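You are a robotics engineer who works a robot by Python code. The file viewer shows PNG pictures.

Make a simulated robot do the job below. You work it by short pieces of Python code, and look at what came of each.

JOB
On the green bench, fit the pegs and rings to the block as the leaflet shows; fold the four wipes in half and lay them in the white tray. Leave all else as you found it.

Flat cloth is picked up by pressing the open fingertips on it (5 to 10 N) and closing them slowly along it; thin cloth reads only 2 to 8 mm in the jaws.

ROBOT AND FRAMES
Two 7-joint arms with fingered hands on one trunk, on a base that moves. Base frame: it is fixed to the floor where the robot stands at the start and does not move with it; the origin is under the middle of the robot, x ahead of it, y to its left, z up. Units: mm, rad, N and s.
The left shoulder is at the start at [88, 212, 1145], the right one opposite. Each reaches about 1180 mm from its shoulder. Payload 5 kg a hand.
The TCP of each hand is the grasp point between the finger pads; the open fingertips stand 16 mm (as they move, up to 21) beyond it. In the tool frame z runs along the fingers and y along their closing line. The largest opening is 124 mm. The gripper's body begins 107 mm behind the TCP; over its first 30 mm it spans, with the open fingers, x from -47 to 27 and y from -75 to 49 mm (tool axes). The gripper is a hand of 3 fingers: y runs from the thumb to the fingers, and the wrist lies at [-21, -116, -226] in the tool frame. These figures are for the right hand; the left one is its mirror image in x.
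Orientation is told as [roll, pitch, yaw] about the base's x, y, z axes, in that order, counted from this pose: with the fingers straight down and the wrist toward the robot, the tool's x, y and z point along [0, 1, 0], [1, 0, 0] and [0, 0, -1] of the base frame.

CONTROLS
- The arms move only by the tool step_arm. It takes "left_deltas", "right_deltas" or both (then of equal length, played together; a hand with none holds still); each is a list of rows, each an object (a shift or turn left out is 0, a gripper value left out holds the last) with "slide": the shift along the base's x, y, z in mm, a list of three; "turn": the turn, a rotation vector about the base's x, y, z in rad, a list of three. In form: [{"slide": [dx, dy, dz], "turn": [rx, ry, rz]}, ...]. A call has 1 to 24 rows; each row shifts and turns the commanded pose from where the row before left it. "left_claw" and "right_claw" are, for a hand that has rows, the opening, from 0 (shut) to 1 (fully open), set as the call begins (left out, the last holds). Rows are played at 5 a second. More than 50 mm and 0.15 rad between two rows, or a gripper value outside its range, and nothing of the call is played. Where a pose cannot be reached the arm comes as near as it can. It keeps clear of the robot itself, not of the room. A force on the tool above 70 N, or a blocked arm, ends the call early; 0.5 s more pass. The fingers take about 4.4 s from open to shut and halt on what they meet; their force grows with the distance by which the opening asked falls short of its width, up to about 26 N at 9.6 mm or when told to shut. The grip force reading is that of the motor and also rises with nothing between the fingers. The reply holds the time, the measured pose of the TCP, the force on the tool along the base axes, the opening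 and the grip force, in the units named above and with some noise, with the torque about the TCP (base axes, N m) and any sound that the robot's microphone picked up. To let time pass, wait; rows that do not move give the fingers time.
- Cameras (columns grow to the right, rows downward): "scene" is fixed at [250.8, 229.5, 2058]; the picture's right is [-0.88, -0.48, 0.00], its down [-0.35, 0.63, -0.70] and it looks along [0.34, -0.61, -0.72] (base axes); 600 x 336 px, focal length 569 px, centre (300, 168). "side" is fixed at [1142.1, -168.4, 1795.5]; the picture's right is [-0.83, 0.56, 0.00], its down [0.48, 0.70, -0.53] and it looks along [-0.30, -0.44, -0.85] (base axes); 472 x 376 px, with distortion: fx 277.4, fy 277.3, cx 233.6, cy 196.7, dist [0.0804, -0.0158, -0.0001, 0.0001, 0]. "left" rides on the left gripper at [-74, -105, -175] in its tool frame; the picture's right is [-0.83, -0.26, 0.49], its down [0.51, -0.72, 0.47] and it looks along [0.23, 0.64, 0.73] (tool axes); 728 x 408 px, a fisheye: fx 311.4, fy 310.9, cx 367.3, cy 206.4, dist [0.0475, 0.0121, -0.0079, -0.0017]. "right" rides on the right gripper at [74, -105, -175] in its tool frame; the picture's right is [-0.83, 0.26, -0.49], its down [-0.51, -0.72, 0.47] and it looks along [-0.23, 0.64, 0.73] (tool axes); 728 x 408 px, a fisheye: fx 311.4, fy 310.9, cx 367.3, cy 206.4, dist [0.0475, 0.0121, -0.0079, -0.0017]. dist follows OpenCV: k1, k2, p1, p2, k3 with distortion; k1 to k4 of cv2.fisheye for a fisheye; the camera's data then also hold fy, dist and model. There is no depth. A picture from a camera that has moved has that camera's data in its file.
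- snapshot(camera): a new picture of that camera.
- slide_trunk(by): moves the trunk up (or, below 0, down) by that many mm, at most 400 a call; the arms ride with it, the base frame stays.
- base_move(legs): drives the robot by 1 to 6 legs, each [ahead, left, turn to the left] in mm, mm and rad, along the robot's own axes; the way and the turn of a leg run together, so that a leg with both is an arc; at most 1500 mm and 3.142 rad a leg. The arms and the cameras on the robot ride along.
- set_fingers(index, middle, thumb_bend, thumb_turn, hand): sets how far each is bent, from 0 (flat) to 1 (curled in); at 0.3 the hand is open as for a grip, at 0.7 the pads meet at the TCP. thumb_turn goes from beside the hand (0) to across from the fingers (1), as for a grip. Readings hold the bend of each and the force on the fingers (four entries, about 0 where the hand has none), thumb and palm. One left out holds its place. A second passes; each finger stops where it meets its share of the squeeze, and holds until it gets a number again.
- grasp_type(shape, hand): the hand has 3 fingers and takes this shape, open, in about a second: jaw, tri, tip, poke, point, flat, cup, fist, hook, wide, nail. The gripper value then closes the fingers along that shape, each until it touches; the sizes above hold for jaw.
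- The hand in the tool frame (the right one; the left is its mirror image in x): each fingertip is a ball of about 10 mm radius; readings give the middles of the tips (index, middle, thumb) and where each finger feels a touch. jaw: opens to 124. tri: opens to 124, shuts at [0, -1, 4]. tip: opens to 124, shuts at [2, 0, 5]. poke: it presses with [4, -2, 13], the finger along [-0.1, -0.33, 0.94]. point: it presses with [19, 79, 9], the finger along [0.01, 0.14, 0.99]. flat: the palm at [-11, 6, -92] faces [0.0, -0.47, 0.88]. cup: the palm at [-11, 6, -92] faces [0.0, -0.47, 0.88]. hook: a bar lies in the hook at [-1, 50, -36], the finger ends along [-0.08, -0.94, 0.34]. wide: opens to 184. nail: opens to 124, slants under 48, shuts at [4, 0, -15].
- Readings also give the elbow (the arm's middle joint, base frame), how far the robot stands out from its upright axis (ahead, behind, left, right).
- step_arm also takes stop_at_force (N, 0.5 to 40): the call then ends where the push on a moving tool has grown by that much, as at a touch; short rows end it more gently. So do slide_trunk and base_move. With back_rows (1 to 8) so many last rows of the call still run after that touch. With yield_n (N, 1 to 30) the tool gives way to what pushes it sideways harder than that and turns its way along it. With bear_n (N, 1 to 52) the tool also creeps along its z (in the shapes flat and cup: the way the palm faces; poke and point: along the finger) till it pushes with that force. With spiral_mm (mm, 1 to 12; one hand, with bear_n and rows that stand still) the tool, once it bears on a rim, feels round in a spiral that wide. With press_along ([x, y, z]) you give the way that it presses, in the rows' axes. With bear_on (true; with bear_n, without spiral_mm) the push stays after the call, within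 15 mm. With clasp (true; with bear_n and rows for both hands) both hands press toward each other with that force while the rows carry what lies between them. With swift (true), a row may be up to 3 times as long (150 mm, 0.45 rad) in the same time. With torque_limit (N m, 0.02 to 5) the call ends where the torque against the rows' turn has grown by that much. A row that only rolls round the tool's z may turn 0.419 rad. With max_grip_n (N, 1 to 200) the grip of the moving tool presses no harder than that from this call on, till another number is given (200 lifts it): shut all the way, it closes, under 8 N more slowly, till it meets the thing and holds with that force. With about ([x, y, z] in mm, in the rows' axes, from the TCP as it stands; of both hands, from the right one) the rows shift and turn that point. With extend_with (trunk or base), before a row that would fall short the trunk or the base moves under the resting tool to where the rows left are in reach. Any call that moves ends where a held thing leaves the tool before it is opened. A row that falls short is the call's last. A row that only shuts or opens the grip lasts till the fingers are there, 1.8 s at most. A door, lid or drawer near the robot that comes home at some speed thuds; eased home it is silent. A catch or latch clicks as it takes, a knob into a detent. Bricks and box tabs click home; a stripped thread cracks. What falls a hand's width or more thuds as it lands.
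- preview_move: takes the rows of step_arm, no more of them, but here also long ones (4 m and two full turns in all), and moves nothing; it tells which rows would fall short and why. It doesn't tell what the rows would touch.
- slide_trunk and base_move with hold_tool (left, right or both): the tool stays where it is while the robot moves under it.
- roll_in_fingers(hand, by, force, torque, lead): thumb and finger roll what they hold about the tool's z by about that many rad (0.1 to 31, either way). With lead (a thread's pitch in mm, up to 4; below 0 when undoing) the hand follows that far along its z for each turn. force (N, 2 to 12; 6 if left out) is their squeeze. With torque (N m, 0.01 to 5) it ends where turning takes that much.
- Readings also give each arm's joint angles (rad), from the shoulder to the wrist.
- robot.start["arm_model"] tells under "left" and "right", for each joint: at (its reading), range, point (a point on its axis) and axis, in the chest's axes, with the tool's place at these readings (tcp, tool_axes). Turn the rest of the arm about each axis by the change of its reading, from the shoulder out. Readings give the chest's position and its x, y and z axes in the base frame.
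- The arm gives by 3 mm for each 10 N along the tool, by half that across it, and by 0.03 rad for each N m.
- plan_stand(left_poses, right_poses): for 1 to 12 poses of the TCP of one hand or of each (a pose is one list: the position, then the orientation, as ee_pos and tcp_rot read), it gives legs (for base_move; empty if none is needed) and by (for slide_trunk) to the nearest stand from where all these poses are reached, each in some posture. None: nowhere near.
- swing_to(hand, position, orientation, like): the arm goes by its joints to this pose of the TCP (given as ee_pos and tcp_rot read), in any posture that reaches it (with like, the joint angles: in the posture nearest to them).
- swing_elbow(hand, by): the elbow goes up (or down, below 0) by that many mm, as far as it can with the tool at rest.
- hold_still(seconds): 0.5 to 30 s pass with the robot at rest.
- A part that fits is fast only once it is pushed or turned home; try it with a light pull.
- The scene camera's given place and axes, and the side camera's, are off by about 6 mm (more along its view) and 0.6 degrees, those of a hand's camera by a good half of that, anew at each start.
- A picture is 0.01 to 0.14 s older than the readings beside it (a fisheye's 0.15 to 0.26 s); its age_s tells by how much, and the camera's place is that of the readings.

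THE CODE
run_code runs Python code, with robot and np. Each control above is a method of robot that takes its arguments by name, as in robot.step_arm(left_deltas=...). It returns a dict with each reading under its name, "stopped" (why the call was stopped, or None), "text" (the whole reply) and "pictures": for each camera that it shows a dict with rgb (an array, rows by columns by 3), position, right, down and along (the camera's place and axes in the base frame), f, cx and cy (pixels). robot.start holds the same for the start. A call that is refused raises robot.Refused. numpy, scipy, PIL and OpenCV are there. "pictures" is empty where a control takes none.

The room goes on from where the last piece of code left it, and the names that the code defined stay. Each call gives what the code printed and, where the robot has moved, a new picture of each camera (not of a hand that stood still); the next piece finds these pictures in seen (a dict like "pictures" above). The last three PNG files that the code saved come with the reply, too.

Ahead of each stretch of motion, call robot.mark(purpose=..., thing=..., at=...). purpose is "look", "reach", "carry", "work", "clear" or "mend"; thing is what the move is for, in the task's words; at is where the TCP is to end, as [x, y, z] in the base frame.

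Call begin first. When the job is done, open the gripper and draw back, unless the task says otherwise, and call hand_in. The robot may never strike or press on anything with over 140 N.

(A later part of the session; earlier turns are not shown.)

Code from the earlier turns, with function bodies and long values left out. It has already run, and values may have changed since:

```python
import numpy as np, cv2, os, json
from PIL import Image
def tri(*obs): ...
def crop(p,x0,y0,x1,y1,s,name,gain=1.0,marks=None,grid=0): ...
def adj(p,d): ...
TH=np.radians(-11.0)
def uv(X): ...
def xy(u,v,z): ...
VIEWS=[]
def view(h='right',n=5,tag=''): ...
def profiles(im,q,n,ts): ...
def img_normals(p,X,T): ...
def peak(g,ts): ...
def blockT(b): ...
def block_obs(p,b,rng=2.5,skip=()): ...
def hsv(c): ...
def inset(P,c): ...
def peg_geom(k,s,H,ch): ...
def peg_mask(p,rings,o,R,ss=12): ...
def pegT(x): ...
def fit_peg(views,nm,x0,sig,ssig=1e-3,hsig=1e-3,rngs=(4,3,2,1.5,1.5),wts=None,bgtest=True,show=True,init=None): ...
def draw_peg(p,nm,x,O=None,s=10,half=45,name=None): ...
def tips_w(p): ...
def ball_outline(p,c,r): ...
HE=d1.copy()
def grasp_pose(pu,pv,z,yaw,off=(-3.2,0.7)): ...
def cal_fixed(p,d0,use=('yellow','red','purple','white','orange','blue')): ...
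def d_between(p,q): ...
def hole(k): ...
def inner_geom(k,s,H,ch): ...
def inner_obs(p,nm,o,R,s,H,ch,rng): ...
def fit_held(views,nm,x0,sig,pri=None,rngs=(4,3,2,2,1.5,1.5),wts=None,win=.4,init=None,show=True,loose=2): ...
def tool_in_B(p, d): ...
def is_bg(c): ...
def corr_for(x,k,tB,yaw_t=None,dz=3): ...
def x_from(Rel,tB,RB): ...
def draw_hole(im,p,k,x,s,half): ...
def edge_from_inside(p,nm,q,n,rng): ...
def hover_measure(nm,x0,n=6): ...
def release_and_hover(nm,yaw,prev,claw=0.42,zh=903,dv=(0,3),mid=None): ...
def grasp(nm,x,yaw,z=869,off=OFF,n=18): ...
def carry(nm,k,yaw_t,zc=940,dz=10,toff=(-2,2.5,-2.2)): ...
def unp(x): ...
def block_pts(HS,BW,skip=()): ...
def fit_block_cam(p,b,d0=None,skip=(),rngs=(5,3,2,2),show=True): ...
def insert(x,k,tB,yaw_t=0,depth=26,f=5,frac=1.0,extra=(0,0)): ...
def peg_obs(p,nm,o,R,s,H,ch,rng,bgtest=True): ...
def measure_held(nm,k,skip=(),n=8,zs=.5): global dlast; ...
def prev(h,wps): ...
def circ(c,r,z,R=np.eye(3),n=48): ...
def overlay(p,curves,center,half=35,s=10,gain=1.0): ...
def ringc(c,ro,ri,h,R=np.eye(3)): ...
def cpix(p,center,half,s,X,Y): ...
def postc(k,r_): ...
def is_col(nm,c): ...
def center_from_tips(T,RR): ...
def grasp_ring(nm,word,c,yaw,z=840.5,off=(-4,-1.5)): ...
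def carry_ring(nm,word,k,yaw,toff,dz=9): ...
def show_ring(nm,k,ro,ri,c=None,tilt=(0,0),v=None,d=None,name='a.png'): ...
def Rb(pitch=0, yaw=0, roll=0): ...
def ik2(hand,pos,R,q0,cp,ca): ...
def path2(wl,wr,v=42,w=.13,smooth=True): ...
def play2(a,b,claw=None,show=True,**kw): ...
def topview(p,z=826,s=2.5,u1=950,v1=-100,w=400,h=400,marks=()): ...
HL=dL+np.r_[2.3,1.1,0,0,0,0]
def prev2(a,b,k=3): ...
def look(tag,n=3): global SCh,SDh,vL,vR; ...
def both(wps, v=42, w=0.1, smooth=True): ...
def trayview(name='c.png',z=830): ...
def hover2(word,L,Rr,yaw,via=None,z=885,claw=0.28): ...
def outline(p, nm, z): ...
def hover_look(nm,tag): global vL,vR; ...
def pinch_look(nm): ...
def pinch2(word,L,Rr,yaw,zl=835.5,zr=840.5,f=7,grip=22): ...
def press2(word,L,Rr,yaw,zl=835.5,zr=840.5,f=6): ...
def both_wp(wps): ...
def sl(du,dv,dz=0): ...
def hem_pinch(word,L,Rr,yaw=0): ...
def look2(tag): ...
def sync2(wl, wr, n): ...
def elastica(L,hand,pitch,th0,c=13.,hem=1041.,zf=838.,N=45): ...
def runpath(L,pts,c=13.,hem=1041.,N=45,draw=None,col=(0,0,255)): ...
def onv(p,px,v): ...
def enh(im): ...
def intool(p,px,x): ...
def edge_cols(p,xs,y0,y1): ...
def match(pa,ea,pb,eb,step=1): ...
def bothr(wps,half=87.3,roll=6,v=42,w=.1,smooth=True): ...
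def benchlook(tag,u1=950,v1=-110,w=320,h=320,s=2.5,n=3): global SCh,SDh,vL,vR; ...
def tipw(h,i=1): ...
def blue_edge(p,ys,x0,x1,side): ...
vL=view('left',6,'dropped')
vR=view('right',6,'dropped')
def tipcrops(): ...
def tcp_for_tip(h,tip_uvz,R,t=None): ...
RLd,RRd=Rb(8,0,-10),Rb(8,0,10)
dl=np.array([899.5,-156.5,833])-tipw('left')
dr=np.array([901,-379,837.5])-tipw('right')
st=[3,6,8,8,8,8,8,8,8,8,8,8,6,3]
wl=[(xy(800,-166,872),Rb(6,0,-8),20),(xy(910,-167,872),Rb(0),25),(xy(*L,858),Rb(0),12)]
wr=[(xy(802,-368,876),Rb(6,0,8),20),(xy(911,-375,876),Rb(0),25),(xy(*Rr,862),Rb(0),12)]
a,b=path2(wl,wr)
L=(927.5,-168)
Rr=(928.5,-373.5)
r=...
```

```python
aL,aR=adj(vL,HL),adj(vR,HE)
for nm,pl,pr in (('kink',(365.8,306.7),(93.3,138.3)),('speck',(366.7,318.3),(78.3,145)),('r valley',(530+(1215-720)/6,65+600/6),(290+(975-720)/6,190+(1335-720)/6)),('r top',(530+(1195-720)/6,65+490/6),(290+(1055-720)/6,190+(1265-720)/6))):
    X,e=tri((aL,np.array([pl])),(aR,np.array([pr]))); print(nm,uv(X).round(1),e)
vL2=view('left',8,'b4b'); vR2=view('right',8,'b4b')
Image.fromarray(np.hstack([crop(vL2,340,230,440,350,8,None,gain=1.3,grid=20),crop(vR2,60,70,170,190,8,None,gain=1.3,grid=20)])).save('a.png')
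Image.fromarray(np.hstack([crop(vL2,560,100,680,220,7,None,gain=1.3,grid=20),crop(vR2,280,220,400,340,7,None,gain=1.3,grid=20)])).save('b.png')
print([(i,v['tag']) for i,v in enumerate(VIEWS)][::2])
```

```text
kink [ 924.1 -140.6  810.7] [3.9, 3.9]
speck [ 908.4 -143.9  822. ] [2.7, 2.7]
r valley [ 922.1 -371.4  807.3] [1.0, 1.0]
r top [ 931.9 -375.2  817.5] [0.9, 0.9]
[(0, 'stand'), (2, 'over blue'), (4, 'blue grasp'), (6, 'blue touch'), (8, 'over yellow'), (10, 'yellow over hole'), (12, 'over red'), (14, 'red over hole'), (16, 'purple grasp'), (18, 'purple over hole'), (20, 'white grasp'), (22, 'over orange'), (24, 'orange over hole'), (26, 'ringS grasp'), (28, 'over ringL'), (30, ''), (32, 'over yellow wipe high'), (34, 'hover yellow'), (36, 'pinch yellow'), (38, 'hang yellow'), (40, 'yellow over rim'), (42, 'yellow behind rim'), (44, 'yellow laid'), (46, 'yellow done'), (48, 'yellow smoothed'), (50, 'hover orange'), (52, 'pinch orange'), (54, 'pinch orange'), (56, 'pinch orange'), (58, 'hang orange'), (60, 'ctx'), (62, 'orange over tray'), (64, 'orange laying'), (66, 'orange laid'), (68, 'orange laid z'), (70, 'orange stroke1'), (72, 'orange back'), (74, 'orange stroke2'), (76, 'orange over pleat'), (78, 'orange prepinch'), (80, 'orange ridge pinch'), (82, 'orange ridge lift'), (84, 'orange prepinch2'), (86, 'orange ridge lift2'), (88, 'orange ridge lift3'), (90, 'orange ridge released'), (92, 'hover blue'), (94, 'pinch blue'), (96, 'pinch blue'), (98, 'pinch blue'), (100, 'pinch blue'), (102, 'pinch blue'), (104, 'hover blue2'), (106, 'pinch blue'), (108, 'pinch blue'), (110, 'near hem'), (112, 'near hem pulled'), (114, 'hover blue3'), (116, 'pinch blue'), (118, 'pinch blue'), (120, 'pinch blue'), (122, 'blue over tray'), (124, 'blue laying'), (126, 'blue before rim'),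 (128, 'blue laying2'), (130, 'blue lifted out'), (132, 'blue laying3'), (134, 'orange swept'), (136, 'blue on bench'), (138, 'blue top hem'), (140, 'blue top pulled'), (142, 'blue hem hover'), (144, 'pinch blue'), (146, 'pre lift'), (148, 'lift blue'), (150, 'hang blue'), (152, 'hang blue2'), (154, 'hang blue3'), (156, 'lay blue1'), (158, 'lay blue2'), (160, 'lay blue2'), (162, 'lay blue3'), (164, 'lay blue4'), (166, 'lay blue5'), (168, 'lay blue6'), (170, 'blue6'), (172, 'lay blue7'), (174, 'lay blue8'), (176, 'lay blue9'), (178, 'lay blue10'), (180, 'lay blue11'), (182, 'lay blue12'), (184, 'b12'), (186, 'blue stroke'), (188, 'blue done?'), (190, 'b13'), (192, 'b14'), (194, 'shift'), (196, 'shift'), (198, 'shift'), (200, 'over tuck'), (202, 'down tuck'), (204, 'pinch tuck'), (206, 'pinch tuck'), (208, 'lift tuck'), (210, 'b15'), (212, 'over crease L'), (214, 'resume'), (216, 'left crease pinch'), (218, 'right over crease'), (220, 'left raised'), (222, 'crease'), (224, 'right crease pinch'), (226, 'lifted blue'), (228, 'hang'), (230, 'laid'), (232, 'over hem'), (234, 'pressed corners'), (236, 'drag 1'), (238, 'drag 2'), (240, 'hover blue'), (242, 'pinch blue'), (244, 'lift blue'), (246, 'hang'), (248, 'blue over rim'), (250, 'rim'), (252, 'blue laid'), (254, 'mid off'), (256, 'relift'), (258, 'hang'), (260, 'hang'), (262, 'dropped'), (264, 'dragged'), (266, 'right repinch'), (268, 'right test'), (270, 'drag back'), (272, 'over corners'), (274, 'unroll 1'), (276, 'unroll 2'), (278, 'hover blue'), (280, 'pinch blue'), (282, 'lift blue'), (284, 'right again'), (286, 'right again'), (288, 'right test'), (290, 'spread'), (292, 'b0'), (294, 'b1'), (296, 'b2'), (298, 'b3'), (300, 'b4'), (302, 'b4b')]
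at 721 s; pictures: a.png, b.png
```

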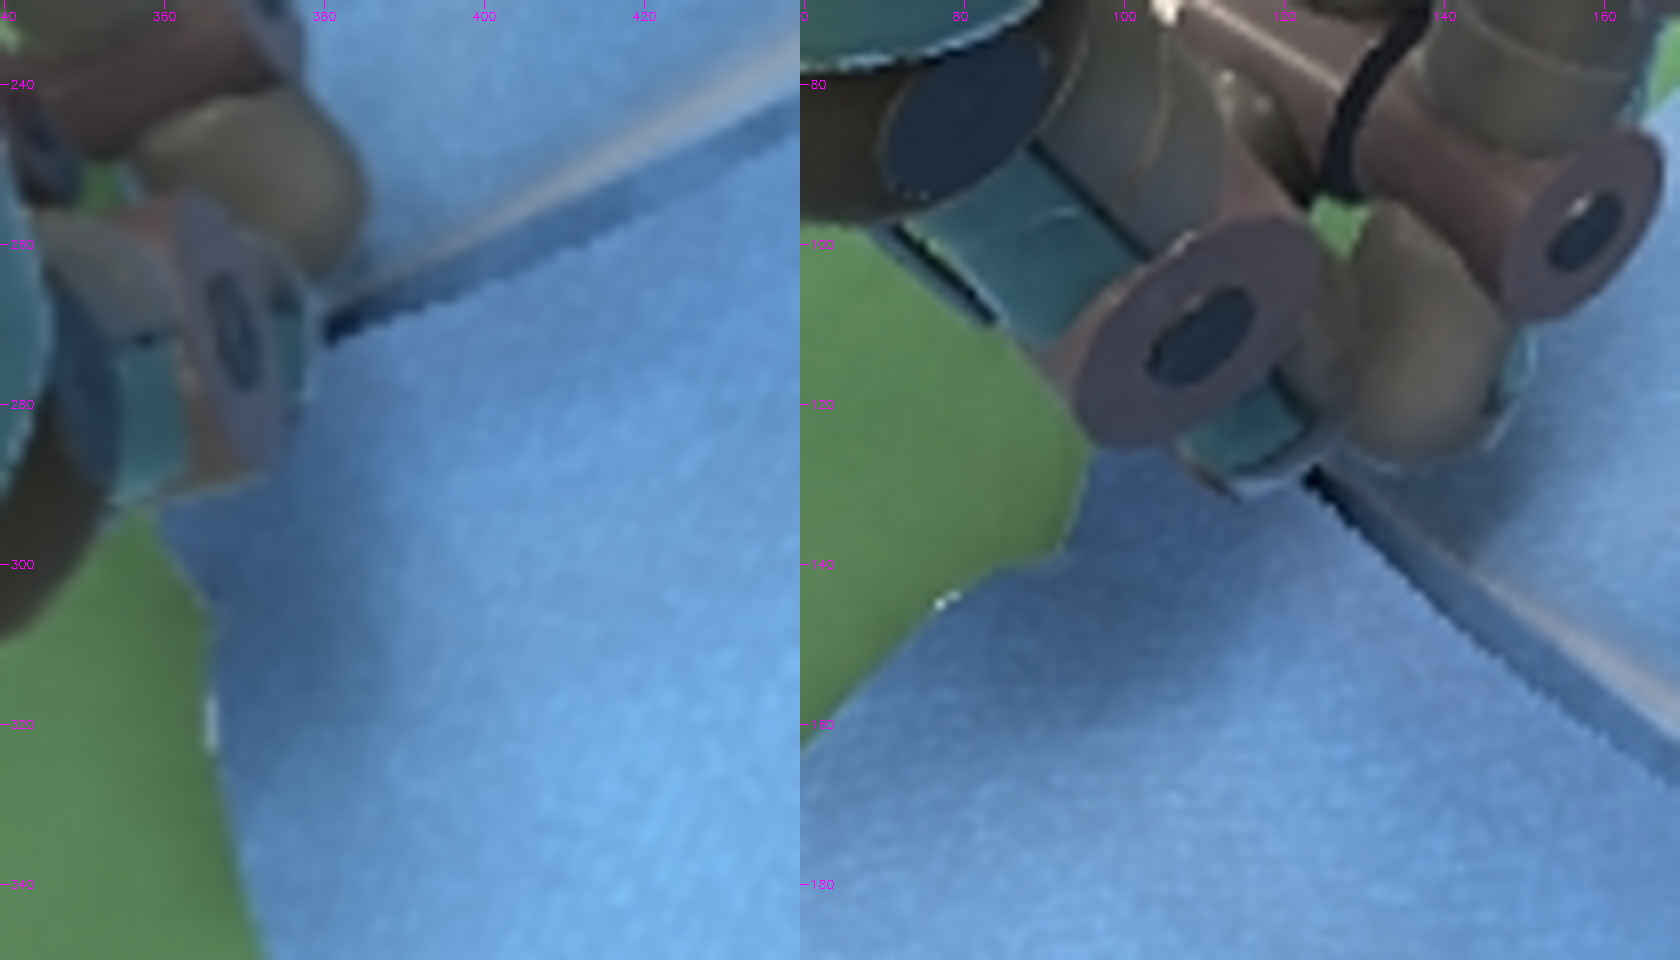

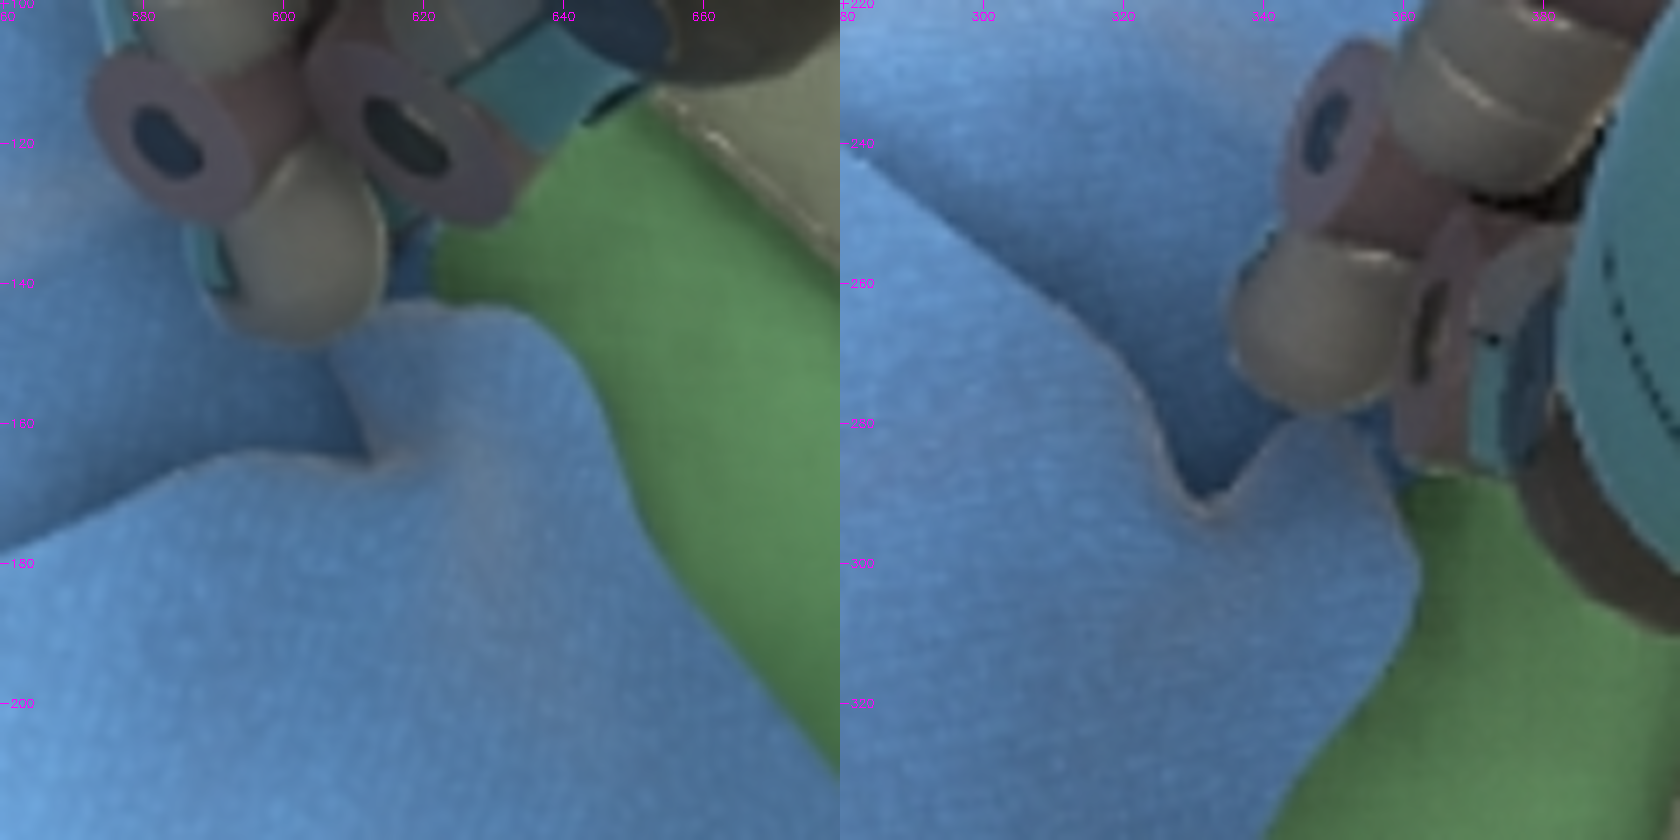

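```python
for i,v in enumerate(VIEWS):
    if i>=32 and any(k in v['tag'] for k in('hover','pinch','hang','lift','test','again','b3','b4')):
        t=v['tips']; rp=np.degrees(v['rpy']); rp[2]-=np.degrees(TH)
        print(i,v['tag'][:18].ljust(18),uv(v['tcp']).round(),rp.round(),t.round(0).astype(int).tolist(),round(np.linalg.norm(t[0]-t[2]),1),round(np.linalg.norm(t[1]-t[2]),1))
```

```text
0. 836.] [-0. -0.  1.] [[-4, 7, 5], [16, 9, 2], [6, -7, 2]] 16.8 18.4
108 pinch blue         [ 793. -100.  839.] [-0. -0.  1.] [[8, 27, 4], [-15, 27, 5], [0, -25, 3]] 52.1 54.1
113 hover blue3        [730.  98. 841.] [0. 3. 3.] [[-9, 44, 5], [15, 44, 5], [0, -45, 3]] 89.7 90.5
114 hover blue3        [ 745. -101.  844.] [-0.  3.  3.] [[9, 44, 6], [-16, 44, 5], [0, -45, 4]] 90.0 90.4
115 pinch blue         [730.  97. 837.] [0. 3. 3.] [[-8, 22, 5], [16, 22, 3], [0, -24, 4]] 46.4 49.1
116 pinch blue         [ 747. -101.  840.] [-0.  3.  3.] [[8, 20, 4], [-17, 11, 4], [0, -16, 4]] 36.9 31.3
117 pinch blue         [729.  97. 836.] [-0. -1.  3.] [[-3, 0, 4], [16, -1, 3], [2, -18, 3]] 19.3 21.8
118 pinch blue         [ 747. -101.  838.] [-0. -1.  3.] [[8, 16, 4], [-16, 6, 3], [2, -4, 2]] 20.6 20.9
119 pinch blue         [730.  98. 884.] [-0. -1.  3.] [[-4, 2, 4], [16, -1, 3], [2, -17, 4]] 20.3 21.2
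120 pinch blue         [ 747. -101.  885.] [-0. -1.  3.] [[8, 16, 4], [-15, 5, 4], [2, -4, 2]] 20.6 19.6
129 blue lifted out    [ 866. -488. 1006.] [-0.  0. -0.] [[-5, 1, 4], [16, -1, 3], [2, -17, 4]] 19.1 21.2
130 blue lifted out    [ 854. -692. 1005.] [ 0. -0. -0.] [[8, 16, 4], [-15, 5, 4], [2, -4, 2]] 20.6 19.6
141 blue hem hover     [ 863. -178.  854.] [ 0.  3. -1.] [[-9, 40, 4], [15, 41, 6], [0, -41, 4]] 81.4 82.9
142 blue hem hover     [ 862. -375.  857.] [ 0.  3. -1.] [[10, 40, 6], [-16, 41, 4], [1, -42, 4]] 82.0 84.4
143 pinch blue         [ 865. -177.  835.] [ 0. -0. -1.] [[-8, 11, 4], [15, 4, 4], [-1, -6, 2]] 18.8 18.8
144 pinch blue         [ 863. -378.  839.] [ 0. -1. -1.] [[9, 14, 4], [-15, 5, 1], [1, -4, 0]] 20.4 18.5
145 pre lift           [ 865. -177.  835.] [ 0. -0. -1.] [[-8, 11, 4], [15, 4, 4], [-1, -6, 2]] 18.8 18.8
146 pre lift           [ 863. -378.  839.] [ 0. -1. -1.] [[9, 14, 4], [-15, 5, 1], [1, -4, 0]] 20.4 18.5
147 lift blue          [ 865. -177.  898.] [ 0.  0. -1.] [[-8, 11, 4], [15, 4, 4], [-1, -6, 2]] 18.8 18.8
148 lift blue          [ 863. -378.  901.] [ 0. -1. -1.] [[8, 15, 5], [-15, 4, 0], [0, -1, 1]] 18.3 15.5
149 hang blue          [ 949. -199. 1106.] [ 0. -2. -0.] [[-8, 11, 4], [15, 4, 4], [-1, -6, 2]] 18.8 18.8
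150 hang blue          [ 949. -399. 1109.] [-0. -2.  0.] [[8, 15, 5], [-15, 5, 3], [0, -1, 1]] 18.3 16.5
151 hang blue2         [ 949. -199. 1106.] [ 0. -2. -0.] [[-8, 11, 4], [15, 4, 4], [-1, -6, 2]] 18.8 18.8
152 hang blue2         [ 949. -399. 1109.] [-0. -2.  0.] [[8, 15, 5], [-15, 5, 3], [0, -1, 1]] 18.3 16.5
153 hang blue3         [1087. -482. 1033.] [-0. -8.  0.] [[-8, 11, 4], [15, 4, 4], [-2, -7, 2]] 19.0 20.7
154 hang blue3         [1086. -680. 1068.] [ 0. -8. -0.] [[10, 14, 4], [-15, 5, 3], [0, -1, 1]] 18.4 16.5
203 pinch tuck         [ 995. -486.  846.] [0. 7. 0.] [[-9, 24, 5], [16, 25, 5], [0, -25, 4]] 49.9 52.6
204 pinch tuck         [ 992. -684.  851.] [-0.  5. -0.] [[9, 26, 5], [-15, 24, 5], [0, -25, 2]] 51.4 51.7
205 pinch tuck         [ 988. -486.  845.] [ 0.  8. -0.] [[-5, 2, 4], [16, 4, 3], [7, -3, 3]] 12.8 11.6
206 pinch tuck         [ 986. -683.  852.] [-0.  5. -0.] [[10, 4, 5], [-17, 0, 4], [-1, -10, 4]] 18.3 18.6
207 lift tuck          [ 988. -491.  875.] [-0.  5. -0.] [[-9, 24, 5], [14, 23, 5], [0, -26, 4]] 51.1 51.8
208 lift tuck          [ 984. -684.  893.] [ 0. -5. -0.] [[8, 5, 4], [-17, 0, 4], [-4, -11, 3]] 19.6 17.1
215 left crease pinch  [ 934. -481.  848.] [ 0. -0. -0.] [[-5, 4, 5], [15, 2, 4], [3, -12, 4]] 17.8 17.9
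216 left crease pinch  [1003. -683.  874.] [ 0.  3. -0.] [[8, 5, 4], [-17, 0, 4], [-4, -11, 3]] 19.6 17.1
223 right crease pinch [ 942. -500.  935.] [-0.  0.  0.] [[-5, 4, 5], [15, 2, 4], [3, -12, 4]] 17.8 17.9
224 right crease pinch [ 925. -657.  855.] [ 0.  0. -0.] [[11, 4, 6], [-16, 3, 4], [1, -10, 5]] 17.3 21.6
225 lifted blue        [ 946. -493.  962.] [-6. -0. -0.] [[-5, 4, 5], [15, 3, 4], [3, -12, 4]] 17.8 18.7
226 lifted blue        [ 945. -667.  949.] [6. 0. 0.] [[10, 4, 5], [-16, 3, 4], [1, -10, 5]] 17.1 21.0
227 hang               [ 924. -171. 1008.] [-6. -0. -0.] [[-4, 5, 5], [15, 0, 4], [4, -9, 3]] 16.4 14.6
228 hang               [ 925. -345. 1012.] [ 6. -0.  0.] [[10, 4, 5], [-16, 3, 4], [1, -10, 5]] 17.1 21.0
239 hover blue         [ 967. -167.  891.] [-0.  0.  0.] [[-9, 30, 6], [16, 30, 5], [-1, -31, 4]] 61.1 62.7
240 hover blue         [ 969. -371.  894.] [ 0. -0. -0.] [[9, 30, 5], [-16, 30, 4], [0, -32, 4]] 62.2 64.5
241 pinch blue         [ 964. -168.  835.] [ 0. -0. -0.] [[-7, 7, 3], [15, -1, 4], [0, -12, 2]] 20.1 19.1
242 pinch blue         [ 967. -373.  839.] [ 0. -0.  0.] [[8, 12, 5], [-14, -4, 2], [0, -6, 2]] 19.8 14.4
243 lift blue          [ 964. -168.  872.] [ 0.  0. -0.] [[-7, 7, 4], [15, -1, 4], [0, -11, 2]] 19.3 18.7
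244 lift blue          [ 968. -374.  876.] [-0.  0.  0.] [[8, 12, 5], [-13, -5, 0], [0, -6, 2]] 19.8 13.6
245 hang               [1106. -482.  989.] [-0. -0.  0.] [[-7, 7, 4], [15, -1, 4], [0, -11, 2]] 19.3 18.7
246 hang               [1111. -687.  992.] [-0.  0. -0.] [[8, 12, 5], [-13, -5, 0], [0, -6, 2]] 19.8 13.6
255 relift             [ 942. -483.  908.] [ 0. -8. -0.] [[-7, 8, 3], [15, 29, 4], [0, -8, 1]] 18.0 40.7
256 relift             [ 946. -687.  911.] [-0. -8. -0.] [[8, 12, 5], [-13, -5, 0], [0, -6, 2]] 19.8 13.6
257 hang               [1133. -484.  973.] [-0. -6. -0.] [[-7, 8, 3], [15, 29, 4], [0, -8, 1]] 18.0 40.7
258 hang               [1136. -688.  976.] [ 0. -6. -0.] [[8, 12, 5], [-13, -5, 0], [0, -6, 2]] 19.8 13.6
259 hang               [1133. -484.  973.] [-0. -6. -0.] [[-7, 8, 3], [15, 29, 4], [0, -8, 1]] 18.0 40.7
260 hang               [1136. -688.  976.] [ 0. -6. -0.] [[8, 9, 3], [-16, 19, 4], [-1, 1, -2]] 13.1 24.2
265 right repinch      [1144. -200.  969.] [ 0.  0. -0.] [[-7, 8, 3], [15, 29, 4], [0, -8, 1]] 18.0 40.7
266 right repinch      [1094. -350.  846.] [  0.   0. -12.] [[12, 0, 4], [-14, 0, 2], [-2, -5, 3]] 14.5 13.9
267 right test         [1144. -199.  969.] [ 0.  0. -0.] [[-7, 8, 3], [15, 29, 4], [0, -8, 1]] 18.0 40.7
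268 right test         [1096. -354.  871.] [ -0.  -0. -12.] [[11, 1, 4], [-14, 0, 2], [-3, -6, 2]] 15.9 13.4
277 hover blue         [1000. -163.  893.] [-0.  0. -0.] [[-1, 30, 5], [13, -4, -57], [0, -31, 4]] 60.5 68.2
278 hover blue         [1003. -368.  897.] [-0. -0. -0.] [[1, 31, 5], [-13, -4, -57], [0, -31, 5]] 62.1 68.8
279 pinch blue         [1004. -161.  836.] [ 0. -0. -0.] [[-4, 8, 6], [13, -1, -72], [3, -4, 3]] 14.2 75.7
280 pinch blue         [1002. -371.  840.] [ 0.  0. -0.] [[3, 7, 3], [-13, -4, -71], [-2, -5, 2]] 13.8 73.7
281 lift blue          [1003. -160.  855.] [ 1. -0. -0.] [[-4, 8, 6], [13, -1, -72], [3, -4, 3]] 14.2 75.7
282 lift blue          [1002. -372.  858.] [ 0.  0. -0.] [[4, 7, 5], [-13, -4, -71], [-2, -5, 2]] 14.4 73.7
283 right again        [1003. -160.  855.] [ 1.  0. -0.] [[-6, 8, 7], [14, -3, -65], [1, -9, 2]] 18.3 69.0
284 right again        [1010. -367.  869.] [ 0. -0. -0.] [[8, 25, 4], [-15, 25, 5], [0, -26, 3]] 51.3 52.7
285 right again        [1003. -160.  855.] [ 1.  0. -0.] [[-6, 8, 7], [14, -3, -65], [1, -9, 2]] 18.3 69.0
286 right again        [1008. -365.  841.] [0. 0. 0.] [[11, 1, 4], [-16, 14, 3], [-4, 1, 0]] 15.7 18.1
287 right test         [1005. -170.  871.] [-0.  0. -0.] [[-8, 25, 4], [15, 25, 5], [0, -26, 2]] 52.3 53.2
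288 right test         [1007. -365.  864.] [0. 0. 0.] [[11, 5, 4], [-15, 7, 3], [-2, -7, 0]] 18.0 20.3
297 b3                 [ 928. -167.  858.] [-0. -0. -0.] [[-9, 31, 5], [15, 30, 5], [1, -32, 4]] 63.9 64.3
298 b3                 [ 928. -375.  861.] [0. 0. 0.] [[9, 31, 4], [-16, 30, 5], [0, -32, 4]] 63.7 64.0
299 b4                 [ 927. -168.  856.] [0. 0. 0.] [[-9, 9, 4], [15, 3, 2], [0, -2, 0]] 14.8 16.3
300 b4                 [ 928. -373.  857.] [ 0. -0.  0.] [[10, -1, 3], [-16, 16, 3], [-4, 4, -1]] 15.9 17.2
301 b4b                [ 927. -168.  856.] [0. 0. 0.] [[-9, 9, 4], [15, 3, 2], [0, -2, 0]] 14.8 16.3
302 b4b                [ 928. -373.  857.] [ 0. -0.  0.] [[10, -1, 3], [-16, 16, 3], [-4, 4, -1]] 15.9 17.2
at 721 s; pictures: none, as the robot has not moved
```

```python
for i,v in enumerate(VIEWS[:113]):
    if i>=32 and any(k in v['tag'] for k in('hover','pinch','hang','lift')):
        t=v['tips']; rp=np.degrees(v['rpy']); rp[2]-=np.degrees(TH)
        print(i,v['tag'][:18].ljust(18),uv(v['tcp']).round(),rp.round(),t.round(0).astype(int).tolist(),round(np.linalg.norm(t[0]-t[2]),1),round(np.linalg.norm(t[1]-t[2]),1))
def pair(i): return np.hstack([crop(VIEWS[i],320,40,700,380,2,None,gain=1.15),crop(VIEWS[i+1],30,40,410,380,2,None,gain=1.15)])
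Image.fromarray(np.vstack([pair(35),pair(37)])).save('a.png')
Image.fromarray(np.vstack([pair(117),pair(119)])).save('b.png')
Image.fromarray(np.vstack([pair(143),pair(147)])).save('c.png')
```

```text
33 hover yellow       [ 752. -200.  889.] [ 0.  0. -0.] [[-9, 34, 4], [16, 35, 5], [0, -36, 4]] 71.2 72.5
34 hover yellow       [ 754. -404.  890.] [-0. -0. -0.] [[9, 34, 5], [-16, 34, 5], [0, -36, 4]] 71.1 72.4
35 pinch yellow       [ 751. -206.  836.] [-0. -0. -0.] [[-9, 15, 4], [16, 14, 4], [-1, -5, 3]] 22.1 26.1
36 pinch yellow       [ 754. -403.  839.] [ 0. -0.  0.] [[8, 19, 5], [-16, 30, 3], [2, 1, 0]] 19.8 33.8
37 hang yellow        [ 752. -205. 1011.] [ 0.  0. -0.] [[-9, 15, 4], [16, 14, 4], [0, -4, 3]] 21.6 24.7
38 hang yellow        [ 754. -404. 1015.] [1. 0. 0.] [[9, 20, 5], [-14, 26, 3], [0, 2, 3]] 19.5 27.5
49 hover orange       [1060. -177.  881.] [ 0.  0. -3.] [[-8, 26, 5], [16, 27, 5], [0, -28, 4]] 54.9 57.3
50 hover orange       [1050. -402.  885.] [ 0. -0. -3.] [[9, 27, 6], [-15, 26, 5], [0, -28, 3]] 55.8 56.1
51 pinch orange       [1064. -179.  835.] [ 0.  0. -3.] [[-7, -2, 4], [15, -2, 2], [1, -18, 3]] 18.0 20.9
52 pinch orange       [1049. -398.  839.] [ 0.  0. -2.] [[7, 0, 4], [-16, -3, 3], [0, -12, 2]] 14.4 17.9
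53 pinch orange       [1064. -179.  835.] [ 0.  0. -3.] [[-6, 1, 4], [15, -2, 2], [1, -18, 3]] 20.0 20.9
54 pinch orange       [1050. -398.  850.] [ 0.  0. -2.] [[10, 1, 2], [-14, -1, 2], [0, -9, 1]] 14.1 16.5
55 pinch orange       [1064. -179.  836.] [ 0.  0. -3.] [[-6, 1, 4], [15, -2, 2], [1, -18, 3]] 20.0 20.9
56 pinch orange       [1049. -392.  841.] [ 0. -0. -3.] [[9, 7, 2], [-16, -1, 3], [1, -12, 0]] 21.3 20.8
57 hang orange        [1064. -179.  998.] [ 0.  0. -3.] [[-6, 1, 4], [15, -2, 2], [1, -18, 3]] 20.0 20.9
58 hang orange        [1049. -393. 1000.] [ 0.  0. -2.] [[9, 8, 3], [-16, -1, 3], [2, -11, 2]] 20.6 20.2
77 orange prepinch    [ 922. -482.  912.] [-0. -8.  0.] [[-8, 23, 5], [16, 24, 5], [0, -25, 4]] 48.3 51.3
78 orange prepinch    [ 934. -695.  860.] [ -0. -12.   0.] [[9, 23, 6], [-16, 25, 5], [-1, -26, 4]] 49.3 52.4
79 orange ridge pinch [ 922. -482.  912.] [-0. -8.  0.] [[-8, 23, 5], [16, 24, 5], [0, -25, 4]] 48.3 51.3
80 orange ridge pinch [ 924. -695.  855.] [ -0. -12.   0.] [[15, 0, 4], [-14, 1, 4], [0, -4, 2]] 15.5 14.6
81 orange ridge lift  [ 922. -482.  912.] [-0. -8.  0.] [[-8, 23, 5], [16, 24, 5], [0, -25, 4]] 48.3 51.3
82 orange ridge lift  [ 927. -695.  875.] [ -0. -12.  -0.] [[8, 5, 5], [-16, 4, 4], [-3, -4, 2]] 14.4 15.2
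83 orange prepinch2   [ 922. -482.  912.] [-0. -8.  0.] [[-8, 23, 5], [16, 24, 5], [0, -25, 4]] 48.3 51.3
84 orange prepinch2   [ 933. -691.  852.] [-0. -4.  0.] [[8, 24, 5], [-16, 24, 5], [-2, -26, 3]] 51.8 52.9
85 orange ridge lift2 [ 922. -482.  913.] [-0. -8.  0.] [[-8, 23, 5], [16, 24, 5], [0, -25, 4]] 48.3 51.3
86 orange ridge lift2 [ 934. -692.  868.] [-0. -6. -0.] [[7, 7, 6], [-16, 1, 5], [0, -10, 4]] 18.3 19.6
87 orange ridge lift3 [ 922. -482.  912.] [-0. -8.  0.] [[-8, 23, 5], [16, 24, 5], [0, -25, 4]] 48.3 51.3
88 orange ridge lift3 [ 936. -690.  892.] [  0. -10.  -0.] [[7, 7, 6], [-16, 1, 5], [0, -10, 4]] 18.3 19.6
91 hover blue         [760. 107. 882.] [ 0. -0. -4.] [[-8, 33, 4], [16, 33, 5], [0, -34, 5]] 67.9 69.3
92 hover blue         [746. -99. 885.] [-0.  0. -4.] [[8, 33, 5], [-16, 33, 5], [0, -35, 3]] 68.0 69.3
93 pinch blue         [760. 106. 838.] [-0.  0. -4.] [[-8, 7, 5], [15, -2, 2], [0, -8, 2]] 17.2 16.1
94 pinch blue         [ 745. -103.  841.] [ 1. -0. -4.] [[10, 5, 5], [-15, 9, 2], [1, -6, 2]] 14.7 21.9
95 pinch blue         [760. 107. 861.] [ 0.  0. -4.] [[-8, 7, 5], [15, -2, 2], [0, -8, 2]] 17.2 16.1
96 pinch blue         [ 746. -104.  864.] [ 0.  0. -4.] [[10, 6, 5], [-16, 11, 4], [0, -8, 2]] 17.0 24.3
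97 pinch blue         [753. 103. 836.] [ 0. -0. -4.] [[-9, 43, 6], [15, 42, 5], [0, -44, 4]] 87.4 86.9
98 pinch blue         [ 747. -102.  840.] [ 0. -0. -4.] [[8, 26, 6], [-15, 26, 5], [0, -28, 3]] 54.8 55.8
99 pinch blue         [818.  96. 845.] [-0. 12. -0.] [[-8, 14, 5], [16, 15, 4], [0, -15, 4]] 30.2 34.4
100 pinch blue         [ 821. -100.  850.] [ 0. 12.  0.] [[8, 14, 5], [-15, 14, 6], [0, -16, 4]] 31.3 34.1
101 pinch blue         [874.  94. 837.] [0. 4. 0.] [[-8, 15, 4], [17, 16, 5], [0, -15, 4]] 30.9 35.9
102 pinch blue         [877. -98. 841.] [0. 4. 0.] [[8, 13, 4], [-15, 14, 6], [0, -16, 4]] 30.5 34.1
103 hover blue2        [779. 103. 867.] [ 0.  0. -0.] [[-8, 38, 5], [15, 38, 5], [1, -37, 4]] 75.7 76.6
104 hover blue2        [783. -98. 871.] [ 0.  0. -0.] [[8, 37, 6], [-15, 37, 5], [0, -38, 4]] 75.1 76.0
105 pinch blue         [784. 101. 835.] [ 0. -0.  1.] [[-9, 29, 5], [16, 29, 5], [0, -31, 4]] 60.3 62.0
106 pinch blue         [ 793. -100.  840.] [-0. -0.  1.] [[8, 29, 4], [-15, 29, 5], [0, -30, 3]] 59.0 61.1
107 pinch blue         [783. 100. 836.] [-0. -0.  1.] [[-4, 7, 5], [16, 9, 2], [6, -7, 2]] 16.8 18.4
108 pinch blue         [ 793. -100.  839.] [-0. -0.  1.] [[8, 27, 4], [-15, 27, 5], [0, -25, 3]] 52.1 54.1
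at 721 s; pictures: a.png, b.png, c.png
```

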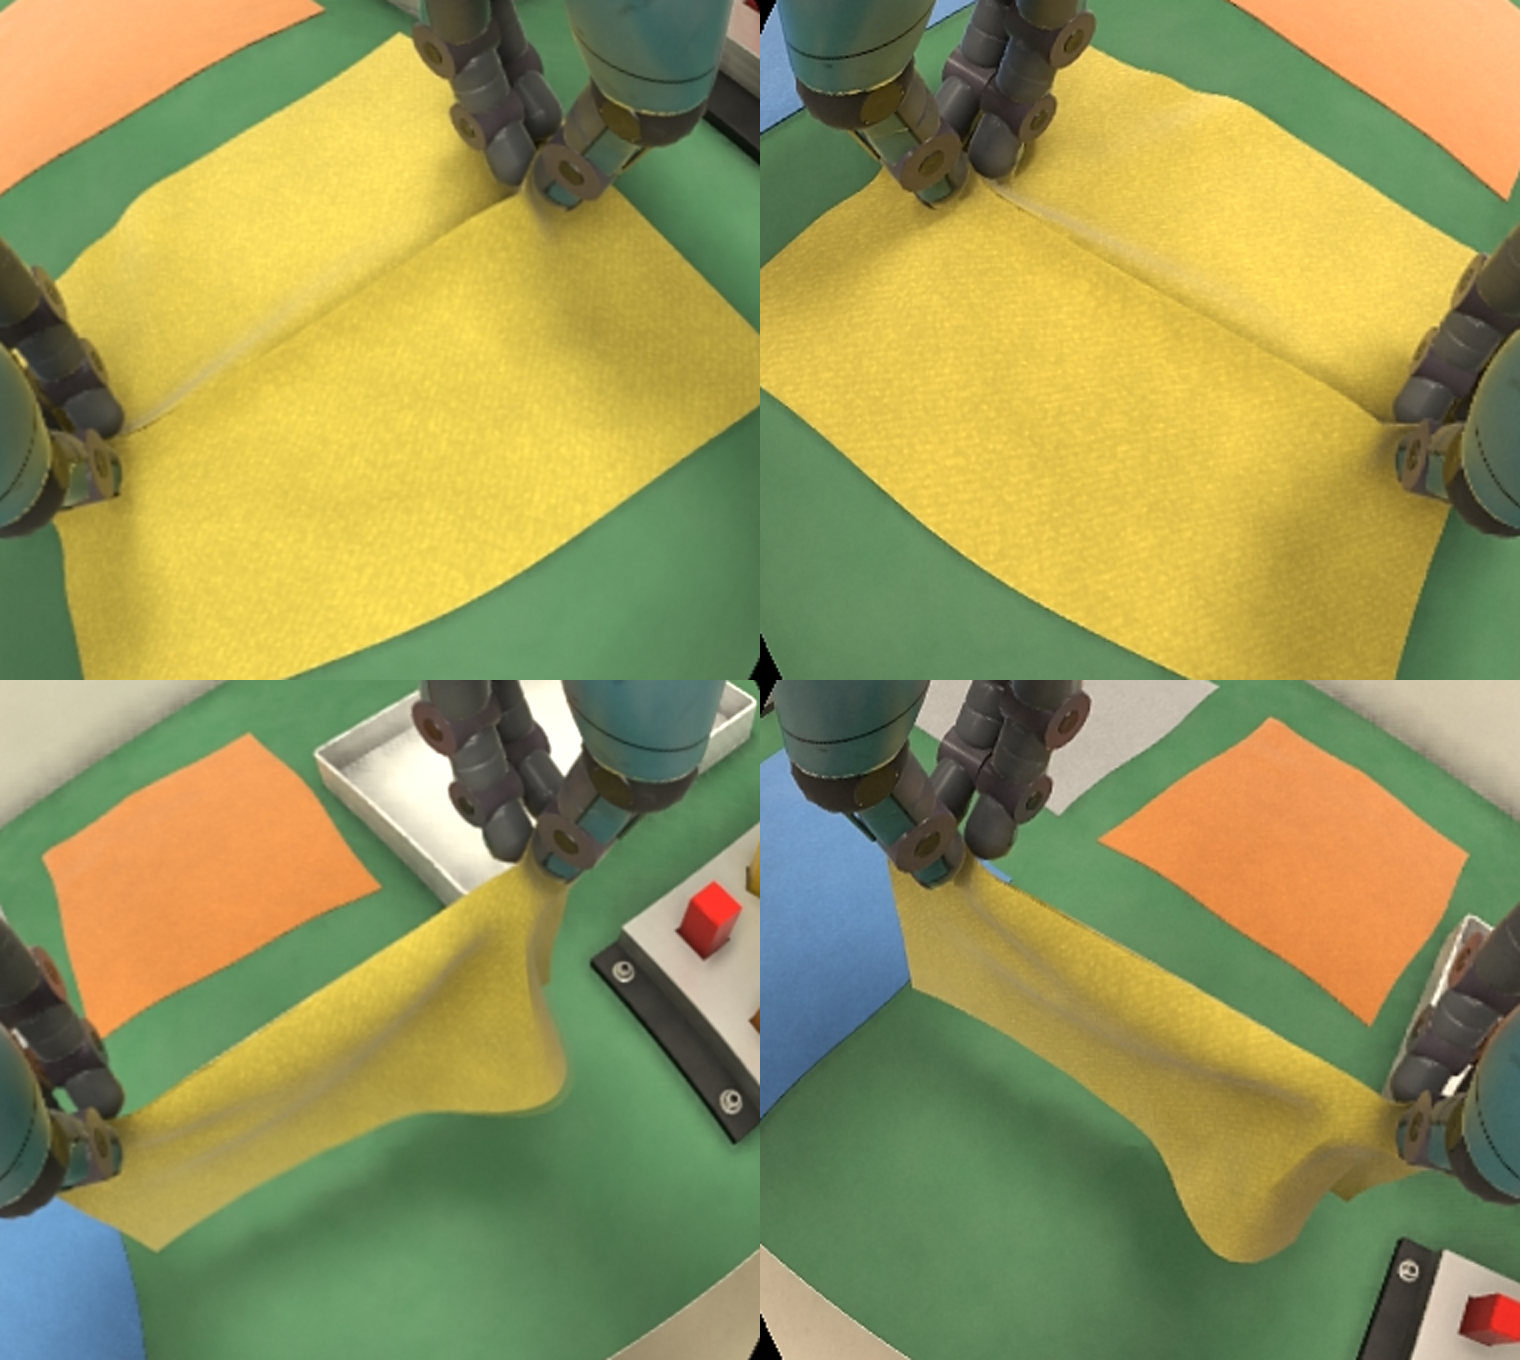

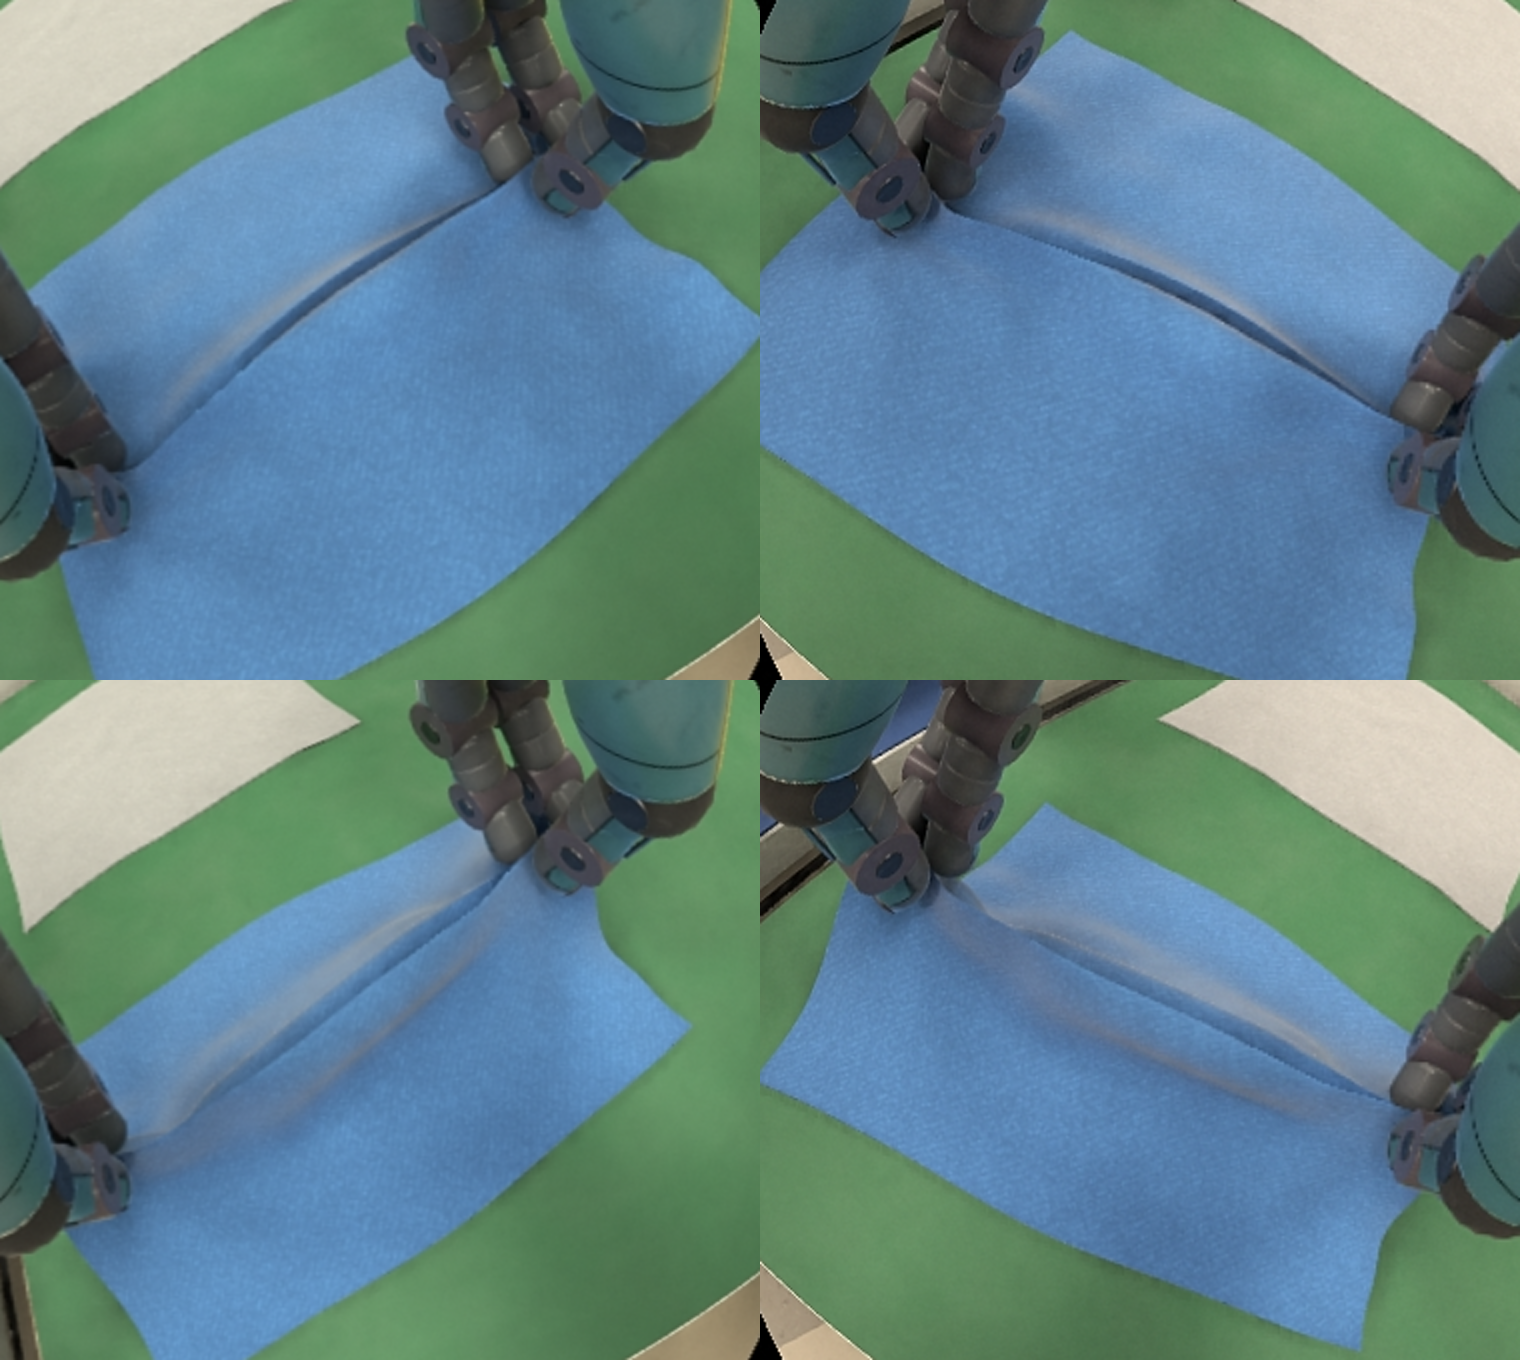

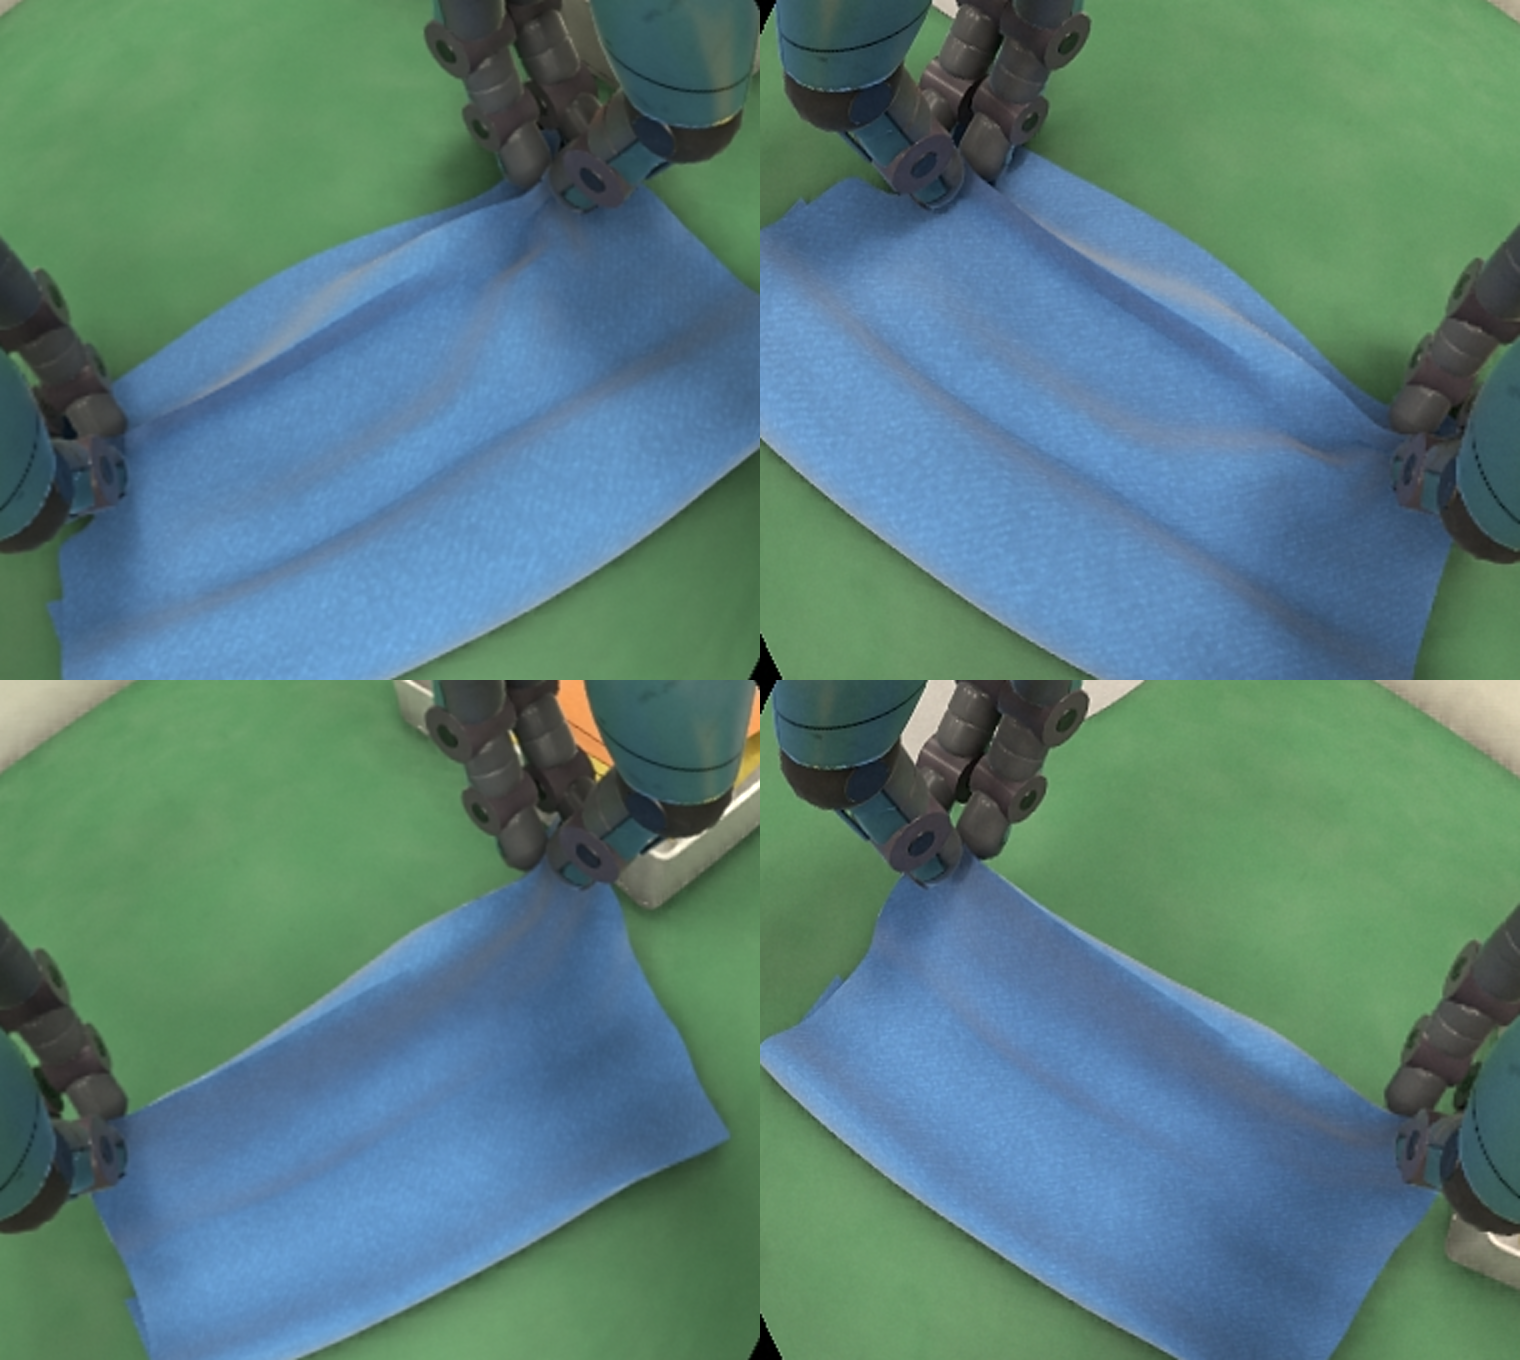

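```python
robot.mark(purpose='mend',thing='blue wipe',at=list(tcp_for_tip('right',(1015,-384,852),RRd)))
wl=[(xy(935,-168,868),Rb(1,0,-1),10),(tcp_for_tip('left',(1008,-154,860),RLd),RLd,16),(tcp_for_tip('left',(1014,-154,849),RLd),RLd,8)]
wr=[(xy(936,-373,871),Rb(1,0,1),10),(tcp_for_tip('right',(1009,-384,865),RRd),RRd,16),(tcp_for_tip('right',(1015,-384,855),RRd),RRd,8)]
a,b=path2(wl,wr); prev2(a,b)
r=play2(a,b,claw=0.2)
for h in('left','right'): print(h,[tipw(h,i).round(1) for i in range(3)])
benchlook('b5',u1=1110,v1=-100,w=340,h=340,s=2.2)
tipcrops()
```

```text
9 every row is in reach
left fingertips at the last pose, as now bent (base frame): [[950.0, -367.0, 856.0], [948.0, -341.0, 854.0], [941.0, -355.0, 860.0]]
right fingertips at the last pose, as now bent (base frame): [[906.0, -542.0, 865.0], [918.0, -570.0, 858.0], [909.0, -558.0, 865.0]]
t 723.6 stopped None
  left uvz [ 993.  -168.8  859.4] rpy [-9.9  7.9 -0. ] F [-0.3, -0.5, 1.3] w 24.6 g 0.0 elb [ 582.  187. 1048.]
  right uvz [ 994.3 -369.7  865.9] rpy [10.   8.  -0.1] F [0.0, 0.6, -0.4] w 24.6 g 0.1 elb [ 596. -728. 1005.]
left [array([1013.1, -178.3,  851.8]), array([1013.8, -153.2,  848.5]), array([ 969.1, -168.9,  860. ])]
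right [array([1015.7, -360.2,  859.2]), array([1015.2, -384.5,  855.2]), array([ 970.2, -368.3,  865.7])]
at 724 s; pictures: scene, right, left, side, a.png, b.png
```

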